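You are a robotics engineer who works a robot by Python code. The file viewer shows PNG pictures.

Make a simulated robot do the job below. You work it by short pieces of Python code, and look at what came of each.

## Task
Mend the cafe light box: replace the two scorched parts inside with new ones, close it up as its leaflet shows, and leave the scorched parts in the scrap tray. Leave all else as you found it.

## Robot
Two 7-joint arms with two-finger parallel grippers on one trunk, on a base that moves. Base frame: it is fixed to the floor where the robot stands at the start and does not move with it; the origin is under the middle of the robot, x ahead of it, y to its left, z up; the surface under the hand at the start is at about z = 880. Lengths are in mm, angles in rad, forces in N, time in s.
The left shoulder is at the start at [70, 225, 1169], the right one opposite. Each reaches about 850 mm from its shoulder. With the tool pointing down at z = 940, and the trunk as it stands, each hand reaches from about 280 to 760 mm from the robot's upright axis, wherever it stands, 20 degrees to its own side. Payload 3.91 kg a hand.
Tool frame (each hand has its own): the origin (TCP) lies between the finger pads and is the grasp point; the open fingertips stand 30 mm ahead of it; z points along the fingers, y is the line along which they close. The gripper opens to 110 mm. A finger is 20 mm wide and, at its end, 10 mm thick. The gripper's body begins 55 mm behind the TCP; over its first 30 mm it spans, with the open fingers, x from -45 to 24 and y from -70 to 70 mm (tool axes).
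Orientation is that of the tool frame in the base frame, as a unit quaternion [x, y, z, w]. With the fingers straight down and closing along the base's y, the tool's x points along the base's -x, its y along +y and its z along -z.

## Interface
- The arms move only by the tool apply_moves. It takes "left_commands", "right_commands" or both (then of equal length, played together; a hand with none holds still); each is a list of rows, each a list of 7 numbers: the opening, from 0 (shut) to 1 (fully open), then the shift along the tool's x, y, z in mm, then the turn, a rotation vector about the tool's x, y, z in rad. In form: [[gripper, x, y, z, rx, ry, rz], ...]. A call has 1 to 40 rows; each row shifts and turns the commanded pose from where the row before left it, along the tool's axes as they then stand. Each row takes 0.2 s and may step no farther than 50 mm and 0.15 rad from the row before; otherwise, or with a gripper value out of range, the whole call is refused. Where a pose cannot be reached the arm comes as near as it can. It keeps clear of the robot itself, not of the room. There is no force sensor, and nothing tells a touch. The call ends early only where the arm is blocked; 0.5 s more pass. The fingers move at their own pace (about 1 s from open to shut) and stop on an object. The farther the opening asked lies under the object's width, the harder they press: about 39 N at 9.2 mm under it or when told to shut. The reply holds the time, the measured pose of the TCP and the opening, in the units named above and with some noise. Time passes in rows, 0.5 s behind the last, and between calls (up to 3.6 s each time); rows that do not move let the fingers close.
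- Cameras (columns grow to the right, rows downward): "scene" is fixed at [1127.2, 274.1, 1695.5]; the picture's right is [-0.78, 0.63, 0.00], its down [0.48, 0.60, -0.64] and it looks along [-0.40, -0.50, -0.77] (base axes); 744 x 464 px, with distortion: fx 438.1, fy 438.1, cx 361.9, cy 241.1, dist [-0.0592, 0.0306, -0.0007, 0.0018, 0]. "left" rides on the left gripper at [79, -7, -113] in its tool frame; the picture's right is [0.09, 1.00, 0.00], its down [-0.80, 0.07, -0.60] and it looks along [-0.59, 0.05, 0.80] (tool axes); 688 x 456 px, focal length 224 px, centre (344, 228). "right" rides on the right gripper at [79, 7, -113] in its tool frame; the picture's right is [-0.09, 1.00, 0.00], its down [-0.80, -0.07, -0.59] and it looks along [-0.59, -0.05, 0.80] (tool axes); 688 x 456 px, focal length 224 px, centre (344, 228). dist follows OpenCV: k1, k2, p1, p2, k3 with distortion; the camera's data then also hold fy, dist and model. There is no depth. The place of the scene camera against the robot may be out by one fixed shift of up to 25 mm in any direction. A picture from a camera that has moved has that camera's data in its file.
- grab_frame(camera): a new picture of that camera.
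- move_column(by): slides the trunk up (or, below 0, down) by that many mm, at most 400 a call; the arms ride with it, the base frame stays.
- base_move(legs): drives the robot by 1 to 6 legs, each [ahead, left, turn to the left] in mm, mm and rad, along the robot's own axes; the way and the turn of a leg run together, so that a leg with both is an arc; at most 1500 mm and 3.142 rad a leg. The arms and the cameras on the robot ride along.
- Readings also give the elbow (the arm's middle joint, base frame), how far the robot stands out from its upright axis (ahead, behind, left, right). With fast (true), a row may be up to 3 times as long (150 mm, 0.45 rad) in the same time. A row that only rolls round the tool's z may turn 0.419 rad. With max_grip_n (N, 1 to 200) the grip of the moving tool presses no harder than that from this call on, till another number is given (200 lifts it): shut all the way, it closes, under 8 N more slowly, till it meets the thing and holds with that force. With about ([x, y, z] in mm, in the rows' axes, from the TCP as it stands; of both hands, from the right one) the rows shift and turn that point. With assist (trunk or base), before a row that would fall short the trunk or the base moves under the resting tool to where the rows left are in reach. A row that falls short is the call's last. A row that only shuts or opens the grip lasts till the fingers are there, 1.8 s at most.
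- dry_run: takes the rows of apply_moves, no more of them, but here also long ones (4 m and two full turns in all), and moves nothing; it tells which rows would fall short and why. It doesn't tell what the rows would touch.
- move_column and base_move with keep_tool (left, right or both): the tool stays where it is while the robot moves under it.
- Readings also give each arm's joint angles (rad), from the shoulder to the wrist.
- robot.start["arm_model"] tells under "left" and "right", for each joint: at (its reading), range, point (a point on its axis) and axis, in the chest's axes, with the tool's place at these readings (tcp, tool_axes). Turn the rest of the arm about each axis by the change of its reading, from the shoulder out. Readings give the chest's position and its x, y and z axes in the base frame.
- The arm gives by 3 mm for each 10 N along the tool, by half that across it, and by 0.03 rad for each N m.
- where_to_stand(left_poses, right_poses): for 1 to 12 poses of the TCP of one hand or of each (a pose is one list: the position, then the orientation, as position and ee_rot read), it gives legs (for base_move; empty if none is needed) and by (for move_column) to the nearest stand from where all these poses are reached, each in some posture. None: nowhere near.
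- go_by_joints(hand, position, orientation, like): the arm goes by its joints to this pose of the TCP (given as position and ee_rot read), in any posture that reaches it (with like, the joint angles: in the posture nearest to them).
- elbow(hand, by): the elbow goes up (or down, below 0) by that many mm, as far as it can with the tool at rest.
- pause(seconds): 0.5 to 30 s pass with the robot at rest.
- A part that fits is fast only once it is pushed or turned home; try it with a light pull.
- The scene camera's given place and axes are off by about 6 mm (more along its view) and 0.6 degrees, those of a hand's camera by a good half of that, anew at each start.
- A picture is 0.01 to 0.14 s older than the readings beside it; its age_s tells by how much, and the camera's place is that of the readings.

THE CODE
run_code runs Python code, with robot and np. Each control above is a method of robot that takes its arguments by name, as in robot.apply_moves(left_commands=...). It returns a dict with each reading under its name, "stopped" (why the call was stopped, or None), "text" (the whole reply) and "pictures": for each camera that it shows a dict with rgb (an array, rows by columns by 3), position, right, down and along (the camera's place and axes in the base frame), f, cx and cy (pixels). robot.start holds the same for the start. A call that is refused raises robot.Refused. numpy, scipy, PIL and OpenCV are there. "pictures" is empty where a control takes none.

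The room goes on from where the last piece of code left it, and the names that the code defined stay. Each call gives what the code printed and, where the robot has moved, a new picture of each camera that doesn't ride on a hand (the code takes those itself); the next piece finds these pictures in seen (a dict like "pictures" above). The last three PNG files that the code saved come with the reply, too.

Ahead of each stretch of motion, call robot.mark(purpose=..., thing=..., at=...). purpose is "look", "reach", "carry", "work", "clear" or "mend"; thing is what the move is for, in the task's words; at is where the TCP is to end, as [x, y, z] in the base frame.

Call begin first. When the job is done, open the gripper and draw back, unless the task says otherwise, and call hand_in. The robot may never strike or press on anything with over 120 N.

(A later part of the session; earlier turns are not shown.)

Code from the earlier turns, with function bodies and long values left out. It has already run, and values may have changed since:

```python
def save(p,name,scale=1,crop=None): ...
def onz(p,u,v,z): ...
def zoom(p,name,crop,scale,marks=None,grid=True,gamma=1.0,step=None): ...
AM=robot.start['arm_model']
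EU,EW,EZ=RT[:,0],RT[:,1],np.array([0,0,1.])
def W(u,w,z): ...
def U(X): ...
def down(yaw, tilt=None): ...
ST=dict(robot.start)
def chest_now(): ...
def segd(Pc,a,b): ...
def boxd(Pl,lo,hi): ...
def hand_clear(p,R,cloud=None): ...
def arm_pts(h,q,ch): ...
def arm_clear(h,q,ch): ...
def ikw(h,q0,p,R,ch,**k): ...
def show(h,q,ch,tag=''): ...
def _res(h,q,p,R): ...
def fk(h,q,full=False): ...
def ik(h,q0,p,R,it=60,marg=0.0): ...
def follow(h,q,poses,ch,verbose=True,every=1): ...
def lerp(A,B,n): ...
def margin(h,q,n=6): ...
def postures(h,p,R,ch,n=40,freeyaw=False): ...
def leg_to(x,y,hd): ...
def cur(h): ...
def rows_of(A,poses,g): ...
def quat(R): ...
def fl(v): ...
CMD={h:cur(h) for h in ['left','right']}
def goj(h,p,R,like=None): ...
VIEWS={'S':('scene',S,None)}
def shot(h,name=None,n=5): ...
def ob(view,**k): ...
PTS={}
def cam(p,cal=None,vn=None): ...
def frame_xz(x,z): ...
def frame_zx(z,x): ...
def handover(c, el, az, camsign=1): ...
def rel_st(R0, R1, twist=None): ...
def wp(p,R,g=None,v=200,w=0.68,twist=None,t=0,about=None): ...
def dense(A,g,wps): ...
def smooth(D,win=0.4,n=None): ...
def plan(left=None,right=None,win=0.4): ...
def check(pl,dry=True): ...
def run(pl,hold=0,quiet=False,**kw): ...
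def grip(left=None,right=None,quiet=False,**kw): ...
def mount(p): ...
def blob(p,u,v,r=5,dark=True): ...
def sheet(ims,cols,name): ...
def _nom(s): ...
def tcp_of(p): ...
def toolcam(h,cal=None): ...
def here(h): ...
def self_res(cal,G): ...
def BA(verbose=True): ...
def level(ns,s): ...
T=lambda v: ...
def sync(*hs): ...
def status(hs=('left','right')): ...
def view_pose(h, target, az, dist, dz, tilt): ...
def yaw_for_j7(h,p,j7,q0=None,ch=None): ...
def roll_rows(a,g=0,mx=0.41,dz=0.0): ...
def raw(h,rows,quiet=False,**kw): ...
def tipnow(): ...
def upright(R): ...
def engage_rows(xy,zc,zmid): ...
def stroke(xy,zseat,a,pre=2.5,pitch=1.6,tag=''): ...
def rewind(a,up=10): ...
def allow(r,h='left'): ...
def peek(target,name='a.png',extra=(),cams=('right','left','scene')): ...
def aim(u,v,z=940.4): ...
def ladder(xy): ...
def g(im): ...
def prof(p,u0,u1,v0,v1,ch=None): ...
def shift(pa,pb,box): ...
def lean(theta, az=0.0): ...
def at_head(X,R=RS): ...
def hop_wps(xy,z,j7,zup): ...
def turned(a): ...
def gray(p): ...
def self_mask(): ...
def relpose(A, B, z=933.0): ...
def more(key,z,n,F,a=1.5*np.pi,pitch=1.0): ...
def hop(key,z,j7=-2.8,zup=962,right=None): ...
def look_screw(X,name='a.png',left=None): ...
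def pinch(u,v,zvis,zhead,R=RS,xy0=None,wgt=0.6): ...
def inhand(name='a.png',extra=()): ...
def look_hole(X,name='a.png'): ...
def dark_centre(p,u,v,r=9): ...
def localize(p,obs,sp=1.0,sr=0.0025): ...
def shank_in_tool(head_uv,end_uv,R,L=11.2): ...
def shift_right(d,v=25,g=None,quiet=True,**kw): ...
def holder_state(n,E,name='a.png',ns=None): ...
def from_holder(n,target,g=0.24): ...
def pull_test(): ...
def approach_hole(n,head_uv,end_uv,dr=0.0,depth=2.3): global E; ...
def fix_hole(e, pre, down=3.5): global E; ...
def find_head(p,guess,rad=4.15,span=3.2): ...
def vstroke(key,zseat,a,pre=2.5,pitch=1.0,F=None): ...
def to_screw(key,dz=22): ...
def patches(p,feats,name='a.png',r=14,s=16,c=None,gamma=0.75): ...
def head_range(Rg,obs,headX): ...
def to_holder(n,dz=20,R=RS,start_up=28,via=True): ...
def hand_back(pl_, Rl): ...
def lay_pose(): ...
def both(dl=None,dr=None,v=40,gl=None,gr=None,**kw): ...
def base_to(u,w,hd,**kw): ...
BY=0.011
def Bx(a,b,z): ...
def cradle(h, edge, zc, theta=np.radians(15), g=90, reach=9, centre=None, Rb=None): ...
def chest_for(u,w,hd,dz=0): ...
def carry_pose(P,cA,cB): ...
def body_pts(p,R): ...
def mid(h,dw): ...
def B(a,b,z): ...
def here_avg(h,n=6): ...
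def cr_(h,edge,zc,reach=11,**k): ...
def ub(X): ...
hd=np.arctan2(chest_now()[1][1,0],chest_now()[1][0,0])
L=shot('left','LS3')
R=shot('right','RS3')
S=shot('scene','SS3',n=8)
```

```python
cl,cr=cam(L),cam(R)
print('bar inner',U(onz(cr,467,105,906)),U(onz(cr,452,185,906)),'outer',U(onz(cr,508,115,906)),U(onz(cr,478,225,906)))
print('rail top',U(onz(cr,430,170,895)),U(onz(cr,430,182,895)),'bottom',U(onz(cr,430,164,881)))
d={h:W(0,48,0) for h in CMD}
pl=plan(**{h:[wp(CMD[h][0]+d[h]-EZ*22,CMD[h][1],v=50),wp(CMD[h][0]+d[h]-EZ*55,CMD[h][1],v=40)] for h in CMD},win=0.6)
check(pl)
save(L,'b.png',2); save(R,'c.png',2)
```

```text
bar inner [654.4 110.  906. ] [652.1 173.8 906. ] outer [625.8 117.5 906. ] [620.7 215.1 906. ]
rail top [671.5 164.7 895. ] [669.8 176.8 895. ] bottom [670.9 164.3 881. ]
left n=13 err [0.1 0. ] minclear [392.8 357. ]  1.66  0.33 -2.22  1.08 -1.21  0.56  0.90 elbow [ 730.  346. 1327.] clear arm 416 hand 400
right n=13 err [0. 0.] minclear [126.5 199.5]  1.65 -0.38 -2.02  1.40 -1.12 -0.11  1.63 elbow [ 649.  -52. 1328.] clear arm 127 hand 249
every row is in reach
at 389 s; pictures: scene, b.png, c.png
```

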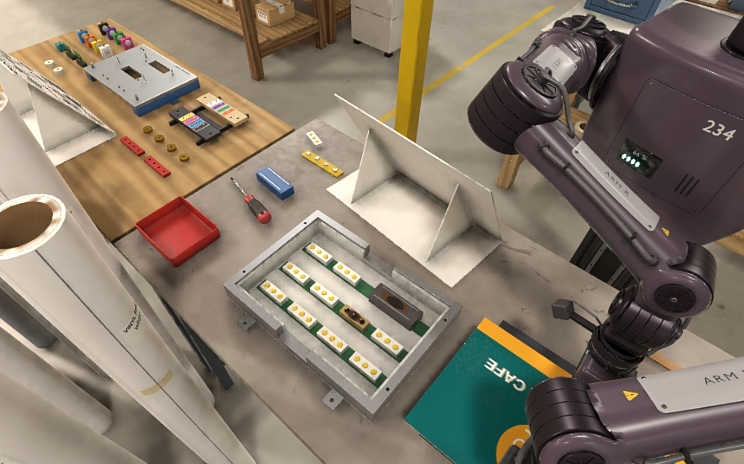

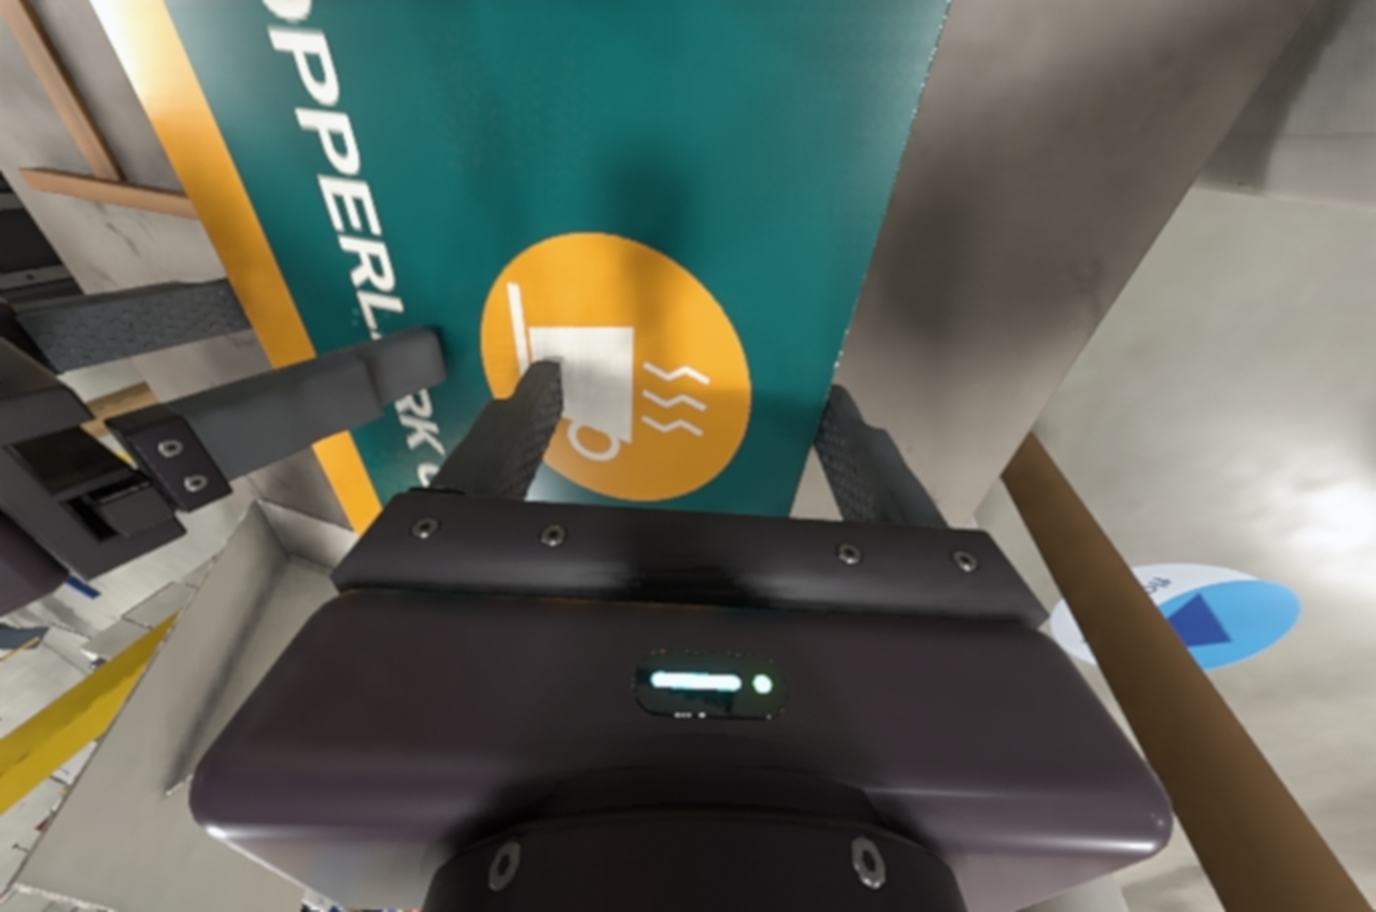

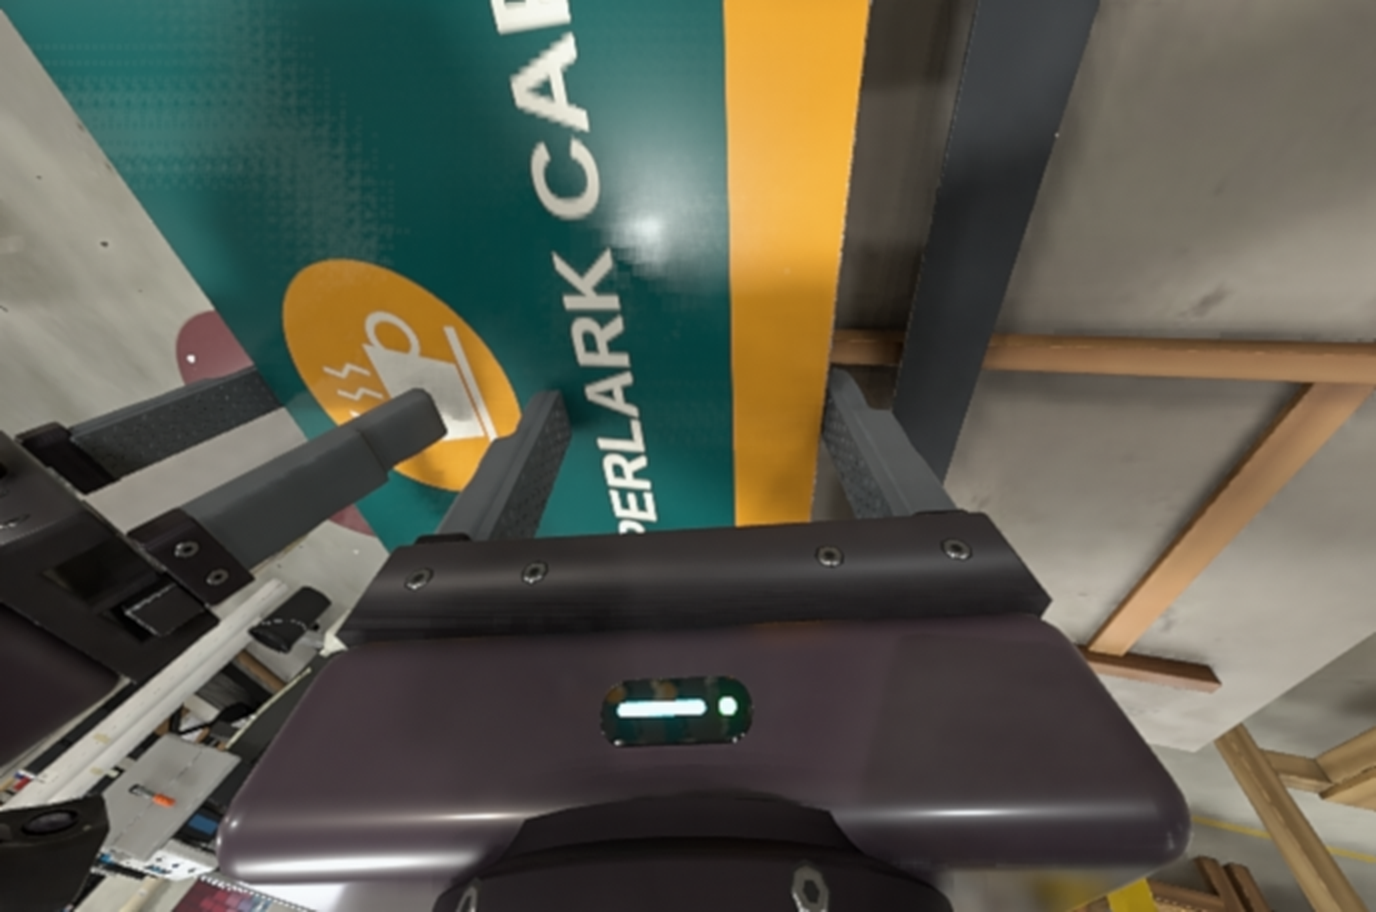

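```python
d=W(0,46,0)
pl=plan(**{h:[wp(CMD[h][0]+d-EZ*22,CMD[h][1],v=50),wp(CMD[h][0]+d-EZ*56,CMD[h][1],v=45),wp(CMD[h][0]+d-EZ*66.5,CMD[h][1],v=14)] for h in CMD},win=0.6)
run(pl)
L=shot('left','LS4'); R=shot('right','RS4'); S=shot('scene','SS4')
sheet([zoom(L,None,(200,0,520,280),3,gamma=0.8),zoom(R,None,(200,0,520,280),3,gamma=0.7)],2,'b.png')
zoom(S,'a.png',(390,290,600,464),6,gamma=0.9)
```

```text
left at [894.  203.5 934.7] off [6.2 1.5 0.1] rot [  1.3 -12.    4.6] read [-0.5  0.8  1.4] gap 91.3 q 1.61 0.31 -2.22 1.02 -1.19 0.55 0.89 clear [416. 404.]
right at [728.8 204.1 934.5] off [-3.2  2.3 -1.3] rot [-1.5 17.7  5.3] read [ 1.2 -0.2 -0.8] gap 91.0 q 1.50 -0.35 -1.96 1.33 -1.19 -0.22 1.52 clear [105. 251.]
at 393 s; pictures: scene, b.png, a.png
```

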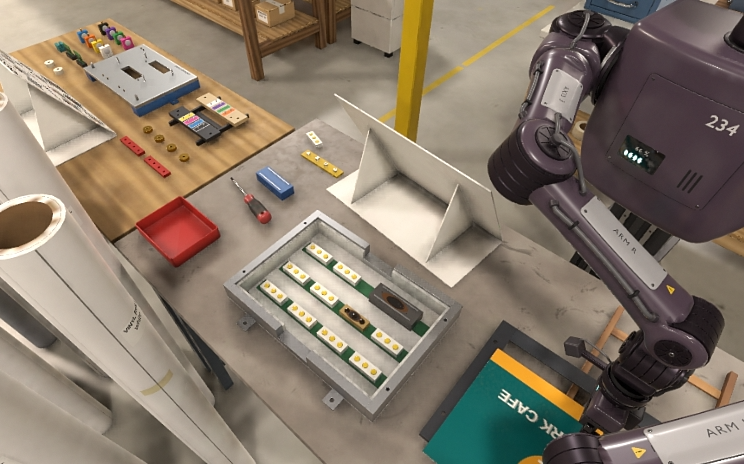

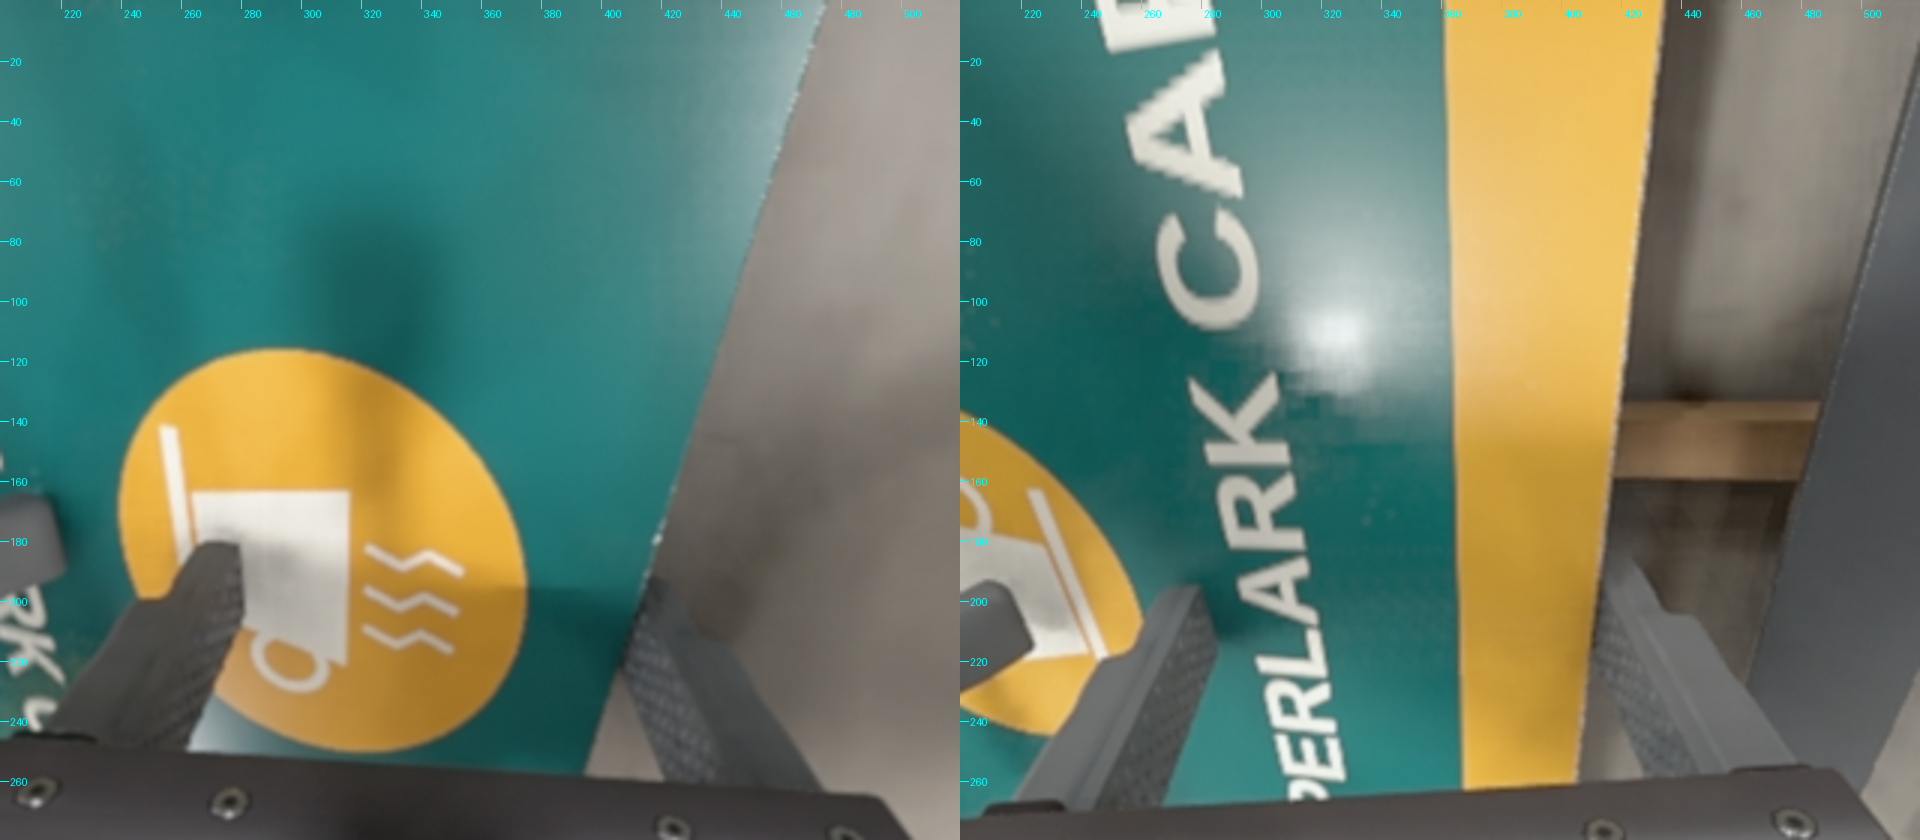

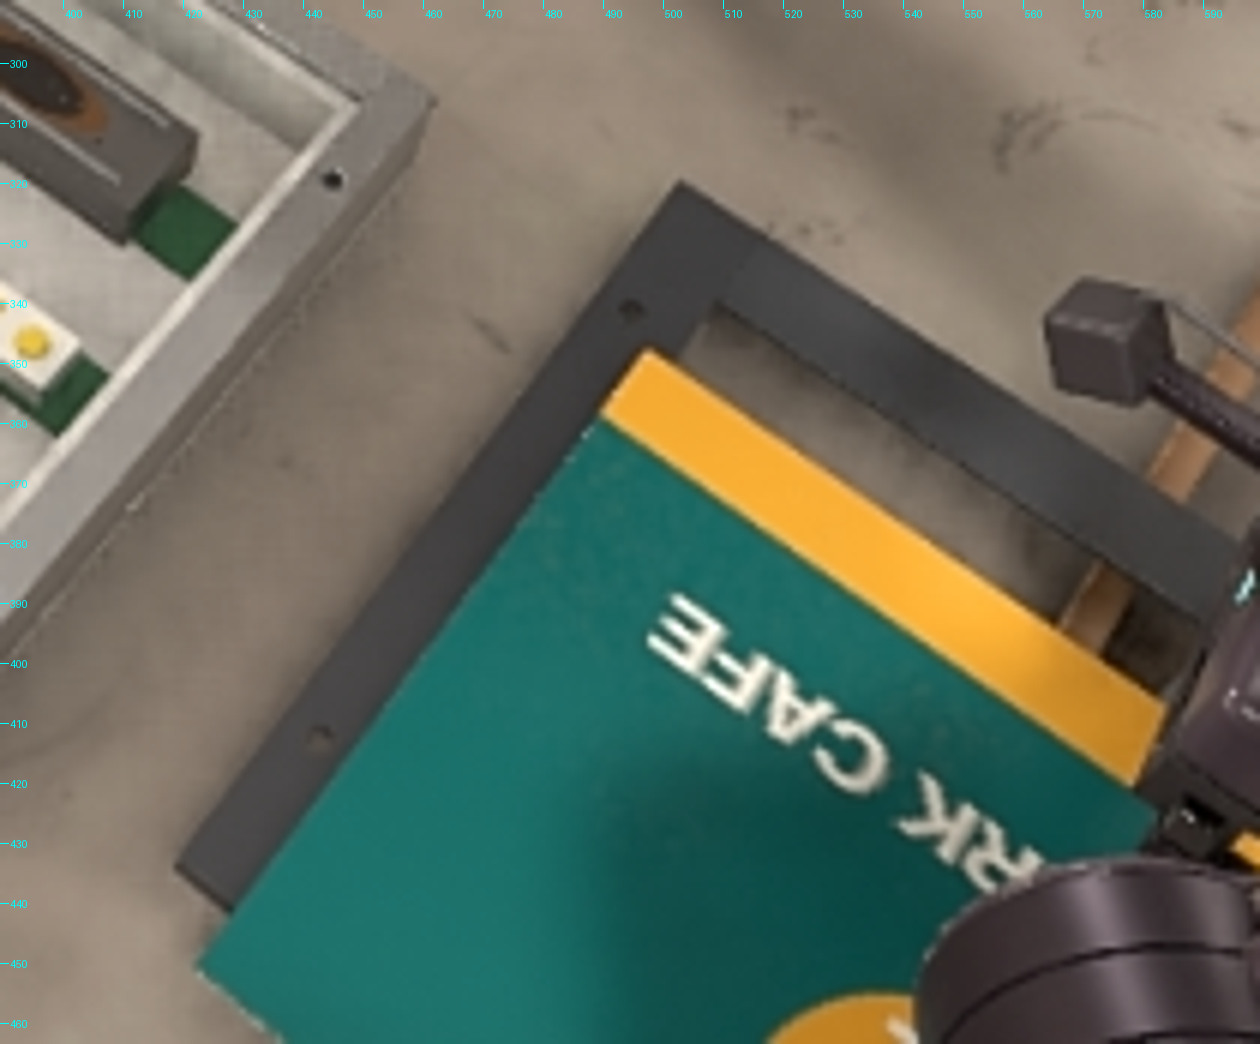

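```python
SHEET_REST={h:CMD[h] for h in CMD}; SHEET_REST_BASE=(U(np.r_[ST['robot x, y, heading'][:2],0]),np.arctan2(chest_now()[1][1,0],chest_now()[1][0,0]),chest_now())
ea=CMD['left'][0]-CMD['right'][0]; ea[2]=0; ea/=np.linalg.norm(ea); print(U(ea*1000))
robot.mark(purpose='clear',thing='face and diffuser',at=fl(CMD['right'][0]-ea*13+EZ*70))
pl=plan(left=[wp(CMD['left'][0]+ea*6-EZ*0.7,CMD['left'][1],v=12),wp(CMD['left'][0]+ea*13-EZ*0.7,CMD['left'][1],v=25)],right=[wp(CMD['right'][0]-ea*6-EZ*0.7,CMD['right'][1],v=12),wp(CMD['right'][0]-ea*13-EZ*0.7,CMD['right'][1],v=25)])
run(pl)
L=shot('left','LS5'); R=shot('right','RS5'); S=shot('scene','SS5',n=10)
sheet([zoom(L,None,(200,0,520,280),3,gamma=0.8),zoom(R,None,(200,0,520,280),3,gamma=0.7)],2,'b.png')
zoom(S,'a.png',(325,270,445,350),16,gamma=0.8,step=5)
```

```text
[1000.     0.9    0. ]
left at [901.3 201.7 933.1] off [ 0.5 -0.3 -0.8] rot [1.1 0.6 1.9] read [ 1.2  1.1 -0.1] gap 89.7 q 1.60 0.26 -2.25 0.93 -1.21 0.60 0.84 clear [416. 411.]
right at [719.6 202.9 933.7] off [ 0.6  1.  -1.4] rot [0.  2.7 0.5] read [ 0.8 -0.7 -0.3] gap 89.9 q 1.50 -0.34 -1.96 1.37 -1.20 -0.26 1.56 clear [104. 246.]
at 394 s; pictures: scene, b.png, a.png
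```

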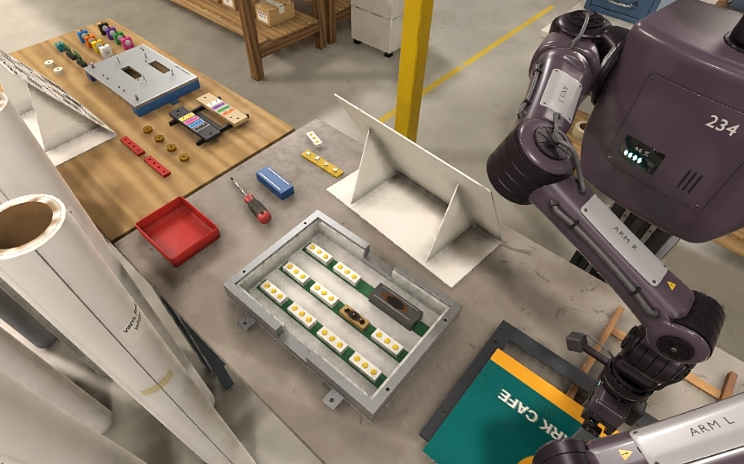

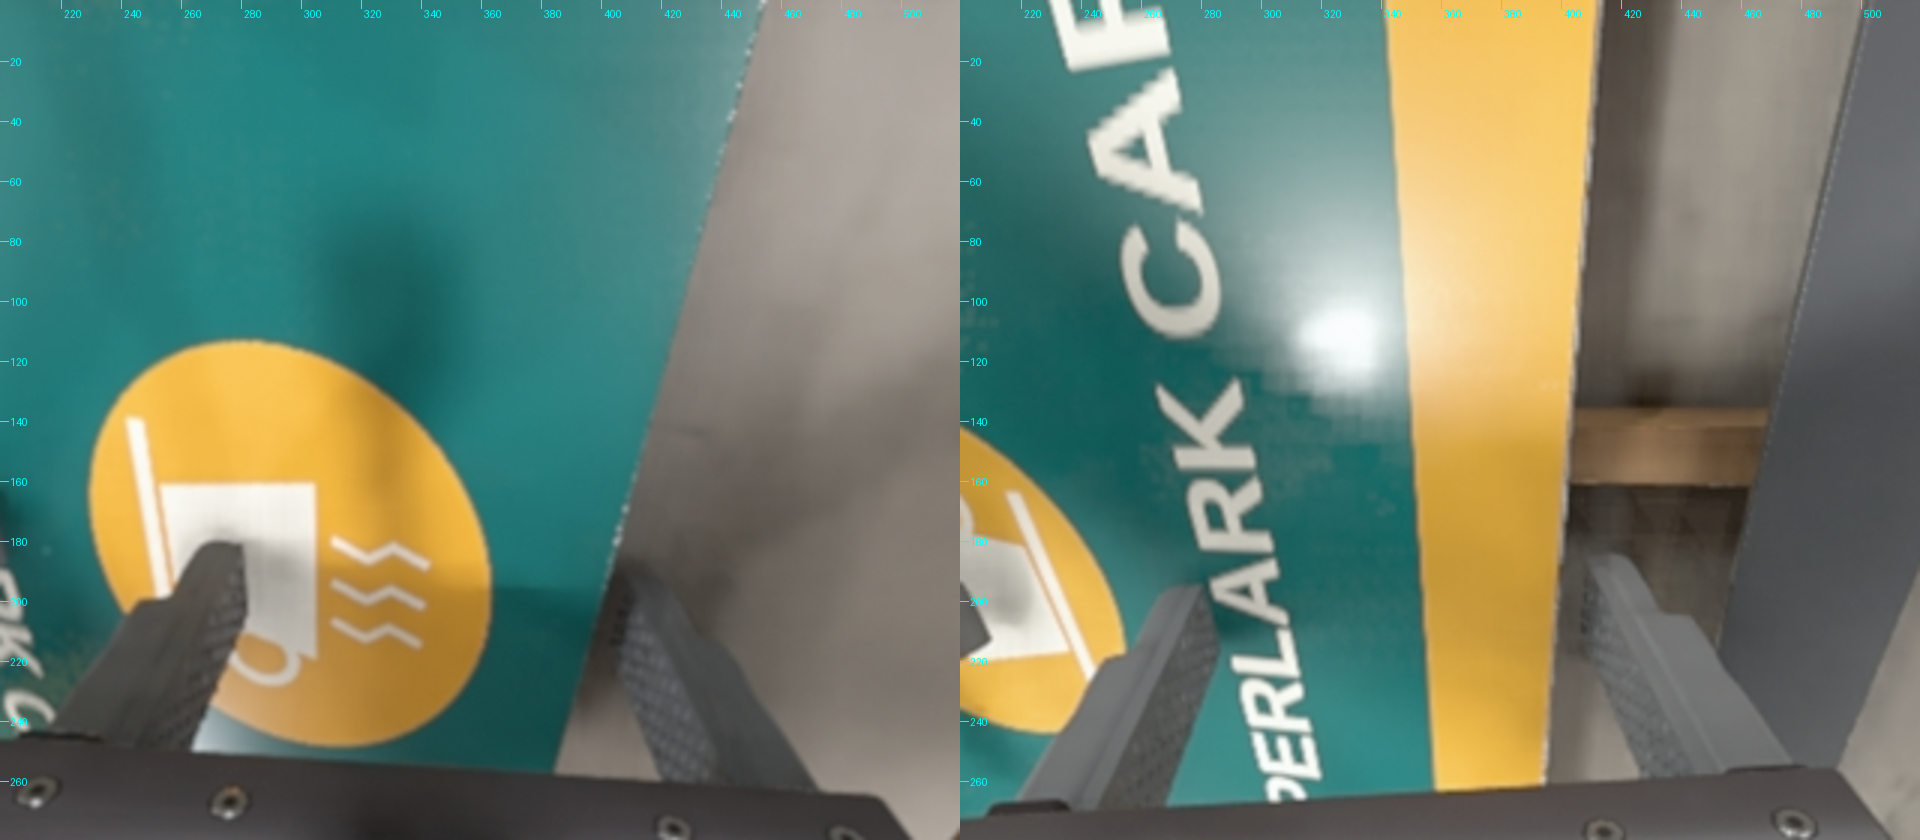

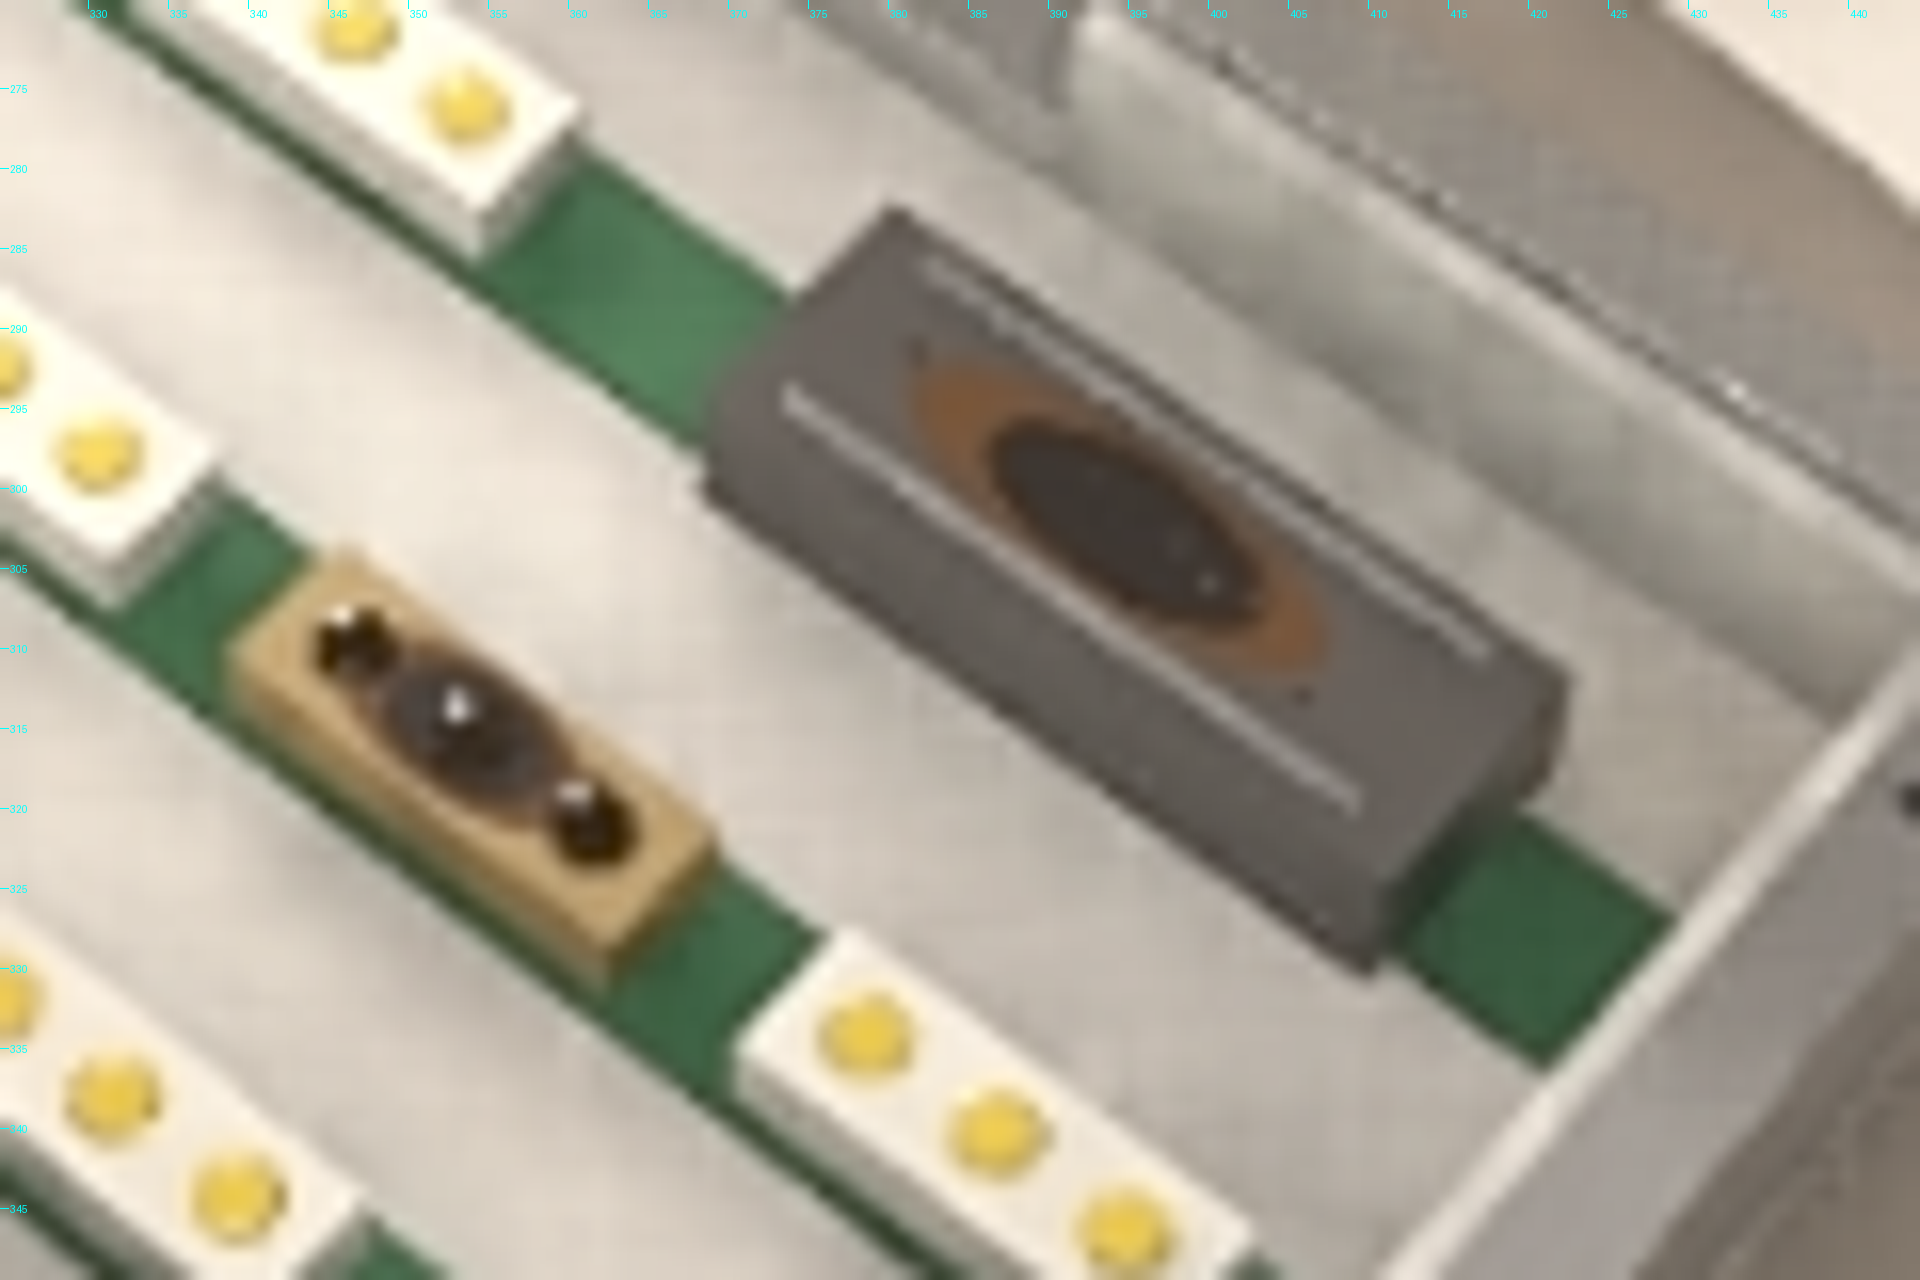

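```python
cs=cam(S)
for k,(u,v) in dict(nr=(304.2,222.2),fr=(243,270.7),fl=(386.6,388.3),nl=(444.3,319.2)).items(): print(k,U(onz(cs,u,v,932)))
for z in (908,912,916):
    print(z,[ub(onz(cs,u,v,z)) for u,v in [(380,282),(422.6,312),(410.8,325.3),(368,294.8)]])
for z in (884,887,890):
    print('bottom',z,[ub(onz(cs,u,v,z)) for u,v in [(368,300.3),(410,330.8),(421.3,318)]])
for z in (896,899):
    print('led',z,[ub(onz(cs,u,v,z)) for u,v in [(346,303.2),(369.4,321.3),(362.2,329),(338.2,310.6)]])
for z in (887,890): print('rail',z,[ub(onz(cs,u,v,z)) for u,v in [(419.5,320),(429,326.8),(412,329),(421,336.3)]])
for k in ['dnr','dnl','dfr','dfl','l1','l2','l3']: print(k,U(PTS[k]))
zoom(S,'a.png',(125,120,355,275),8,gamma=0.8)
```

```text
nr [ 720.6 -471.9  932. ]
fr [ 900.  -470.3  932. ]
fl [895.1 -87.8 932. ]
nl [716.5 -90.1 932. ]
908 [array([-90.1,  31.1, 908. ]), array([-89.7, 141.6, 908. ]), array([-50.2, 141.5, 908. ]), array([-49.3,  32.3, 908. ])]
912 [array([-87.9,  32.7, 912. ]), array([-87.6, 142.6, 912. ]), array([-48.2, 142.5, 912. ]), array([-47.3,  33.9, 912. ])]
916 [array([-85.7,  34.2, 916. ]), array([-85.4, 143.6, 916. ]), array([-46.2, 143.5, 916. ]), array([-45.4,  35.5, 916. ])]
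bottom 884 [array([-50.7,  31.7, 884. ]), array([-51.1, 141.6, 884. ]), array([-89.6, 141.8, 884. ])]
bottom 887 [array([-49.3,  32.8, 887. ]), array([-49.6, 142.3, 887. ]), array([-88.1, 142.5, 887. ])]
bottom 890 [array([-47.8,  34. , 890. ]), array([-48.2, 143.1, 890. ]), array([-86.5, 143.2, 890. ])]
led 896 [array([ -9.9,   6.4, 896. ]), array([ -9.2,  70. , 896. ]), array([ 13.4,  70.3, 896. ]), array([ 13.6,   6. , 896. ])]
led 899 [array([ -8.6,   7.6, 899. ]), array([ -7.9,  71. , 899. ]), array([ 14.6,  71.3, 899. ]), array([ 14.8,   7.3, 899. ])]
rail 887 [array([-81.9, 142.4, 887. ]), array([-81.8, 166.1, 887. ]), array([-55.5, 143. , 887. ]), array([-54.1, 166.2, 887. ])]
rail 890 [array([-80.3, 143.1, 890. ]), array([-80.2, 166.7, 890. ]), array([-54. , 143.7, 890. ]), array([-52.6, 166.9, 890. ])]
dnr [ 637.2 -701.3  908.2]
dnl [ 644.  -611.5  908.1]
dfr [ 664.8 -703.8  908. ]
dfl [ 672. -614.  908.]
l1 [ 447.5 -734.6  893.5]
l2 [ 453.9 -716.   893.4]
l3 [ 459.9 -697.   893.5]
at 394 s; pictures: a.png
```

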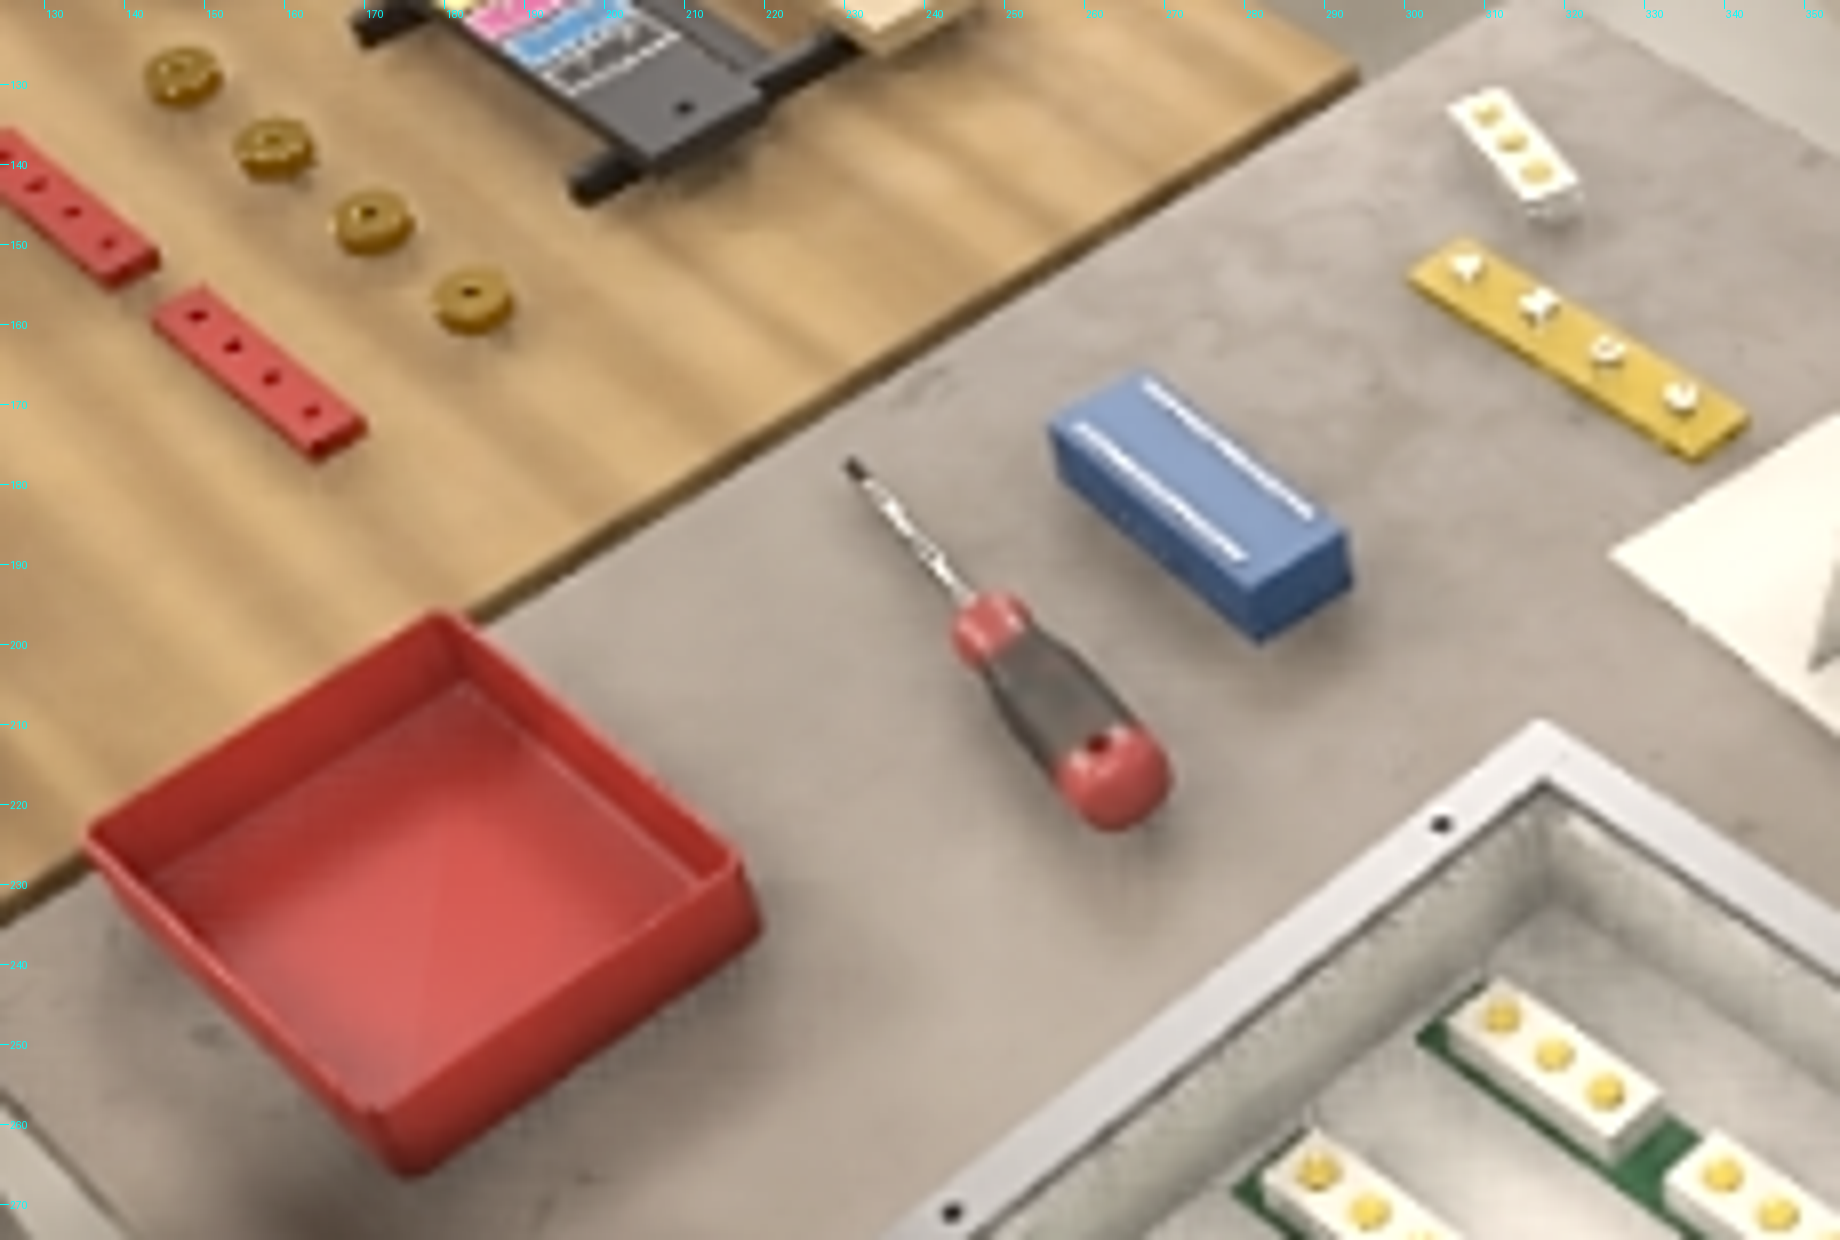

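```python
for z in (915,920,925): print(z,[U(onz(cs,u,v,z)).round() for u,v in [(179,195.3),(217,226),(171,258.3),(134.5,223.3)]])
print('floor',[U(onz(cs,u,v,884)).round() for u,v in [(182.5,204.5),(219.3,235.5),(175,266)]])
P_DRV=W(742,-187.5,922); P_LED=W(812,-237,920); P_SCR=W(935,-710,918); P_ND=W(654.5,-657.6,916); P_NL=W(453.8,-716,914)
yd=-np.arctan2(7,90); yl=-np.arctan2(12.4,37.6)
T=[(P_DRV,down(np.pi/2+BY)),(P_LED,down(np.pi/2+BY)),(P_SCR+W(-25,0,0),down(np.pi/2)),(P_SCR+W(35,0,0),down(np.pi/2)),(P_ND,down(np.pi/2+yd)),(P_NL,down(np.pi/2+yl))]
print(U(chest_now()[0]))
for (u,w,hd,dz) in [(320,-245,10,0),(320,-300,10,0),(320,-300,2,0),(320,-250,2,0),(320,-200,2,0),(320,-350,10,0)]:
    ch=chest_for(u,w,np.radians(hd),dz); print('stand',u,w,hd,U(ch[0]))
    q=np.array(ST['right_joint angles']); A=carry_pose(CMD['right'],chest_now(),ch)
    for P in T:
        qs,mc,me=follow('right',q,lerp(A,(P[0]+EZ*60,P[1]),6)+[P],ch,False); A=P; q=qs
        show('right',q,ch,f'   m {margin("right",q):.2f} err {me[0]:.0f} path {np.round(mc)}')
```

```text
915 [array([ 855., -782.,  915.]), array([ 854., -628.,  915.]), array([ 979., -628.,  915.]), array([ 979., -783.,  915.])]
920 [array([ 857., -777.,  920.]), array([ 856., -623.,  920.]), array([ 980., -623.,  920.]), array([ 980., -777.,  920.])]
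925 [array([ 859., -771.,  925.]), array([ 858., -619.,  925.]), array([ 982., -619.,  925.]), array([ 981., -771.,  925.])]
floor [array([ 857., -781.,  884.]), array([ 857., -627.,  884.]), array([ 979., -630.,  884.])]
[ 330.3   95.7 1322.8]
stand 320 -245 10 [ 329.  -241.8 1322.8]
   m 0.26 err 0 path [41. 75.]  1.48  0.00 -1.93  1.43 -1.20 -0.04  1.42 elbow [ 692. -449. 1290.] clear arm 100 hand 78
   m 0.30 err 0 path [103.  90.]  1.51  0.08 -1.97  1.27 -1.16  0.05  1.20 elbow [ 693. -472. 1296.] clear arm 103 hand 147
   m 0.26 err 0 path [100. 187.]  1.50  0.60 -2.30  0.63 -1.00  0.56  0.21 elbow [ 647. -625. 1292.] clear arm 100 hand 340
   m 0.00 err 24 path [ 57. 346.]  1.28  0.30 -2.57  0.03 -0.86  1.03  0.31 elbow [ 666. -545. 1223.] clear arm 57 hand 371
   m 0.00 err 173 path [ 36. 275.]  1.08  0.56 -1.53  0.03 -1.47  0.23 -0.48 elbow [ 627. -609. 1200.] clear arm 36 hand 275
   m 0.00 err 214 path [ 31. 288.]  0.44  1.02 -0.75  0.03 -1.47  0.24 -0.94 elbow [ 478. -715. 1178.] clear arm 87 hand 300
stand 320 -300 10 [ 329.  -296.8 1322.8]
   m 0.22 err 0 path [39. 60.]  1.46 -0.18 -1.92  1.23 -1.22  0.00  1.42 elbow [ 683. -450. 1284.] clear arm 96 hand 78
   m 0.28 err 0 path [99. 90.]  1.48 -0.10 -1.96  1.09 -1.19  0.09  1.22 elbow [ 688. -473. 1289.] clear arm 99 hand 147
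   m 0.33 err 0 path [108. 187.]  1.54  0.62 -2.23  0.83 -1.02  0.42  0.33 elbow [ 645. -685. 1305.] clear arm 119 hand 340
   m 0.00 err 9 path [ 63. 346.]  1.30  0.23 -2.57  0.08 -0.93  0.98  0.34 elbow [ 672. -581. 1228.] clear arm 63 hand 384
   m 0.00 err 195 path [ 43. 277.]  1.09  0.40 -1.67  0.03 -1.47  0.31 -0.32 elbow [ 643. -622. 1190.] clear arm 43 hand 277
   m 0.00 err 247 path [ 40. 289.]  0.42  0.94 -0.52  0.03 -1.47  0.01 -0.93 elbow [ 483. -759. 1162.] clear arm 108 hand 322
stand 320 -300 2 [ 329.3 -298.1 1322.8]
   m 0.02 err 0 path [59. 66.]  1.45 -0.38 -1.95  1.05 -1.23  0.06  1.31 elbow [ 646. -440. 1282.] clear arm 89 hand 78
   m 0.06 err 0 path [91. 90.]  1.46 -0.34 -2.00  0.86 -1.19  0.17  1.10 elbow [ 650. -453. 1284.] clear arm 91 hand 147
   m 0.25 err 0 path [102. 187.]  1.47  0.30 -2.31  0.53 -1.03  0.59  0.29 elbow [ 636. -645. 1282.] clear arm 103 hand 340
   m 0.00 err 34 path [ 83. 346.]  1.42  0.15 -2.57  0.32 -0.80  0.89  0.51 elbow [ 646. -606. 1262.] clear arm 83 hand 364
   m 0.37 err 0 path [104.  92.]  1.66  1.14 -2.20  1.96 -1.04 -0.16  0.69 elbow [ 463. -812. 1325.] clear arm 120 hand 116
   m 0.24 err 0 path [96. 87.]  1.76  2.09 -2.33  2.28 -1.15 -0.45  0.29 elbow [ 192. -774. 1285.] clear arm 131 hand 119
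stand 320 -250 2 [ 329.3 -248.1 1322.8]
   m 0.19 err 0 path [55. 73.]  1.47 -0.21 -1.94  1.25 -1.21  0.01  1.32 elbow [ 658. -442. 1287.] clear arm 94 hand 78
   m 0.24 err 0 path [97. 90.]  1.49 -0.16 -1.99  1.06 -1.17  0.12  1.11 elbow [ 660. -456. 1291.] clear arm 97 hand 147
   m 0.03 err 0 path [ 70. 187.]  1.39  0.25 -2.53  0.28 -0.92  0.86  0.28 elbow [ 636. -582. 1254.] clear arm 70 hand 340
   m 0.00 err 45 path [ 75. 342.]  1.42  0.22 -2.57  0.31 -0.75  0.90  0.48 elbow [ 640. -576. 1263.] clear arm 77 hand 354
   m 0.37 err 0 path [75. 92.]  1.53  1.26 -2.03  1.87 -1.10 -0.15  0.50 elbow [ 428. -772. 1311.] clear arm 120 hand 116
   m 0.35 err 0 path [96. 87.]  1.57  2.05 -2.15  2.16 -1.06 -0.31  0.20 elbow [ 201. -733. 1314.] clear arm 131 hand 119
stand 320 -200 2 [ 329.3 -198.1 1322.8]
   m 0.28 err 0 path [56. 78.]  1.50 -0.05 -1.95  1.41 -1.19 -0.02  1.31 elbow [ 661. -440. 1293.] clear arm 98 hand 78
   m 0.31 err 0 path [101.  90.]  1.51 -0.01 -1.99  1.21 -1.15  0.09  1.09 elbow [ 661. -452. 1298.] clear arm 101 hand 147
   m 0.00 err 17 path [ 49. 187.]  1.30  0.25 -2.57  0.08 -0.90  0.99  0.21 elbow [ 628. -532. 1229.] clear arm 49 hand 326
   m 0.00 err 57 path [ 53. 327.]  1.32  0.21 -2.57  0.08 -0.77  1.01  0.36 elbow [ 633. -523. 1233.] clear arm 53 hand 341
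   m 0.00 err 141 path [ 33. 254.]  1.15  0.51 -1.28  0.03 -1.47 -0.08 -0.59 elbow [ 591. -593. 1218.] clear arm 34 hand 254
   m 0.00 err 186 path [ 23. 262.]  0.76  0.94 -1.09  0.03 -1.47  0.22 -0.87 elbow [ 466. -679. 1192.] clear arm 84 hand 276
stand 320 -350 10 [ 329.  -346.8 1322.8]
   m 0.03 err 0 path [43. 52.]  1.44 -0.37 -1.93  0.99 -1.24  0.06  1.38 elbow [ 664. -447. 1279.] clear arm 91 hand 78
   m 0.11 err 0 path [94. 90.]  1.45 -0.29 -1.98  0.87 -1.21  0.15  1.19 elbow [ 673. -469. 1282.] clear arm 94 hand 147
   m 0.38 err 0 path [105. 187.]  1.56  0.60 -2.18  0.95 -1.04  0.34  0.43 elbow [ 649. -730. 1308.] clear arm 139 hand 340
   m 0.06 err 0 path [ 92. 346.]  1.39  0.22 -2.51  0.26 -0.96  0.84  0.41 elbow [ 680. -627. 1253.] clear arm 92 hand 393
   m 0.32 err 0 path [117.  92.]  1.33  1.31 -1.85  2.09 -1.15 -0.30  0.80 elbow [ 484. -857. 1296.] clear arm 121 hand 116
   m 0.08 err 8 path [96. 87.]  1.85  2.49 -2.40  2.39 -1.26 -0.62  0.21 elbow [ 176. -764. 1247.] clear arm 131 hand 119
at 394 s; pictures: none, as the robot has not moved
```

```python
T=[(P_DRV,down(np.pi/2+BY)),(W(900,-699,919),down(np.pi/2)),(P_ND,down(np.pi/2+yd)),(P_DRV,down(np.pi/2+BY)),(P_LED,down(np.pi/2+BY)),(W(950,-690,917),down(np.pi/2)),(P_NL,down(np.pi/2+yl)),(P_LED,down(np.pi/2+BY))]
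for (u,w,hd,dz) in [(320,-290,10,0),(320,-310,13,0),(320,-280,6,0)]:
    ch=chest_for(u,w,np.radians(hd),dz); print('stand',u,w,hd,U(ch[0]))
    q=np.array(ST['right_joint angles']); A=carry_pose(CMD['right'],chest_now(),ch); A=(A[0]+EZ*70,A[1])
    for P in T:
        up=(P[0]+EZ*60,P[1])
        qs,mc,me=follow('right',q,lerp(A,up,10)+[P],ch,False); A=up; q=qs
        show('right',q,ch,f'   m {margin("right",q):.2f} err {me[0]:.0f} path {np.round(mc)}')
print(AM['right']['range'])
```

```text
stand 320 -290 10 [ 329.  -286.8 1322.8]
   m 0.24 err 0 path [41. 38.]  1.46 -0.15 -1.91  1.27 -1.23 -0.01  1.41 elbow [ 685. -450. 1283.] clear arm 95 hand 78
   m 0.40 err 0 path [116. 108.]  1.53  0.68 -2.14  0.89 -1.07  0.33  0.30 elbow [ 635. -688. 1303.] clear arm 118 hand 327
   m 0.35 err 0 path [117.  92.]  1.68  1.42 -2.22  2.02 -1.07 -0.21  0.61 elbow [ 453. -806. 1318.] clear arm 121 hand 116
   m 0.24 err 0 path [90. 65.]  1.50 -0.16 -1.97  1.28 -1.18  0.04  1.45 elbow [ 686. -446. 1295.] clear arm 102 hand 78
   m 0.32 err 0 path [105.  99.]  1.52 -0.08 -2.01  1.14 -1.14  0.13  1.25 elbow [ 690. -470. 1299.] clear arm 105 hand 147
   m 0.16 err 0 path [ 93. 182.]  1.45  0.38 -2.40  0.45 -0.97  0.69  0.34 elbow [ 673. -611. 1275.] clear arm 93 hand 366
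   m 0.10 err 0 path [121. 109.]  1.80  2.46 -2.26  2.25 -1.25 -0.47  0.09 elbow [ 178. -711. 1260.] clear arm 131 hand 119
   m 0.27 err 0 path [-8.  0.]  1.63 -0.14 -2.20  1.20 -0.98  0.28  1.38 elbow [ 689. -456. 1329.] clear arm 120 hand 147
stand 320 -310 13 [ 328.8 -306.4 1322.8]
   m 0.23 err 0 path [33. 30.]  1.45 -0.14 -1.90  1.25 -1.23 -0.01  1.44 elbow [ 693. -453. 1282.] clear arm 96 hand 78
   m 0.40 err 0 path [115. 108.]  1.55  0.78 -2.11  1.01 -1.07  0.27  0.36 elbow [ 639. -715. 1308.] clear arm 125 hand 327
   m 0.34 err 0 path [117.  92.]  1.67  1.48 -2.22  2.08 -1.07 -0.25  0.66 elbow [ 463. -822. 1316.] clear arm 121 hand 116
   m 0.24 err 0 path [90. 65.]  1.50 -0.16 -1.97  1.27 -1.18  0.05  1.48 elbow [ 694. -448. 1295.] clear arm 103 hand 78
   m 0.32 err 0 path [106.  99.]  1.52 -0.07 -2.01  1.15 -1.14  0.13  1.29 elbow [ 700. -475. 1299.] clear arm 106 hand 147
   m 0.24 err 0 path [109. 182.]  1.51  0.52 -2.32  0.66 -0.98  0.55  0.38 elbow [ 678. -650. 1295.] clear arm 109 hand 366
   m 0.03 err 0 path [121. 109.]  1.73  2.53 -2.27  2.31 -1.18 -0.49  0.09 elbow [ 181. -722. 1274.] clear arm 131 hand 119
   m 0.15 err 12 path [-3.  0.]  1.36 -0.02 -1.75  1.08 -1.32 -0.10  1.14 elbow [ 696. -487. 1258.] clear arm 84 hand 147
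stand 320 -280 6 [ 329.2 -277.5 1322.8]
   m 0.19 err 0 path [51. 46.]  1.46 -0.21 -1.92  1.22 -1.23  0.00  1.36 elbow [ 670. -447. 1283.] clear arm 93 hand 78
   m 0.39 err 0 path [111. 108.]  1.51  0.53 -2.17  0.75 -1.07  0.41  0.26 elbow [ 632. -664. 1296.] clear arm 111 hand 327
   m 0.37 err 0 path [117.  92.]  1.66  1.31 -2.20  1.97 -1.06 -0.18  0.60 elbow [ 449. -798. 1321.] clear arm 121 hand 116
   m 0.18 err 0 path [90. 65.]  1.49 -0.22 -1.96  1.23 -1.19  0.05  1.39 elbow [ 670. -444. 1292.] clear arm 99 hand 78
   m 0.25 err 0 path [101.  99.]  1.51 -0.16 -2.01  1.08 -1.16  0.14  1.19 elbow [ 674. -463. 1295.] clear arm 101 hand 147
   m 0.00 err 7 path [ 74. 182.]  1.38  0.22 -2.57  0.25 -0.89  0.89  0.40 elbow [ 660. -581. 1251.] clear arm 74 hand 362
   m 0.26 err 0 path [121. 109.]  1.48  2.14 -2.16  2.25 -1.00 -0.35  0.23 elbow [ 210. -755. 1327.] clear arm 131 hand 119
   m 0.25 err 0 path [-8.  0.]  1.46 -0.14 -1.93  1.05 -1.21  0.07  1.14 elbow [ 673. -467. 1283.] clear arm 94 hand 147
[[-1.15192, 2.96706], [-0.40143, 2.56563], [-2.56563, 2.56563], [0.03491, 2.51327], [-1.46608, 1.46608], [-2.00713, 2.00713], [-3.00197, 3.00197]]
at 394 s; pictures: none, as the robot has not moved
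```

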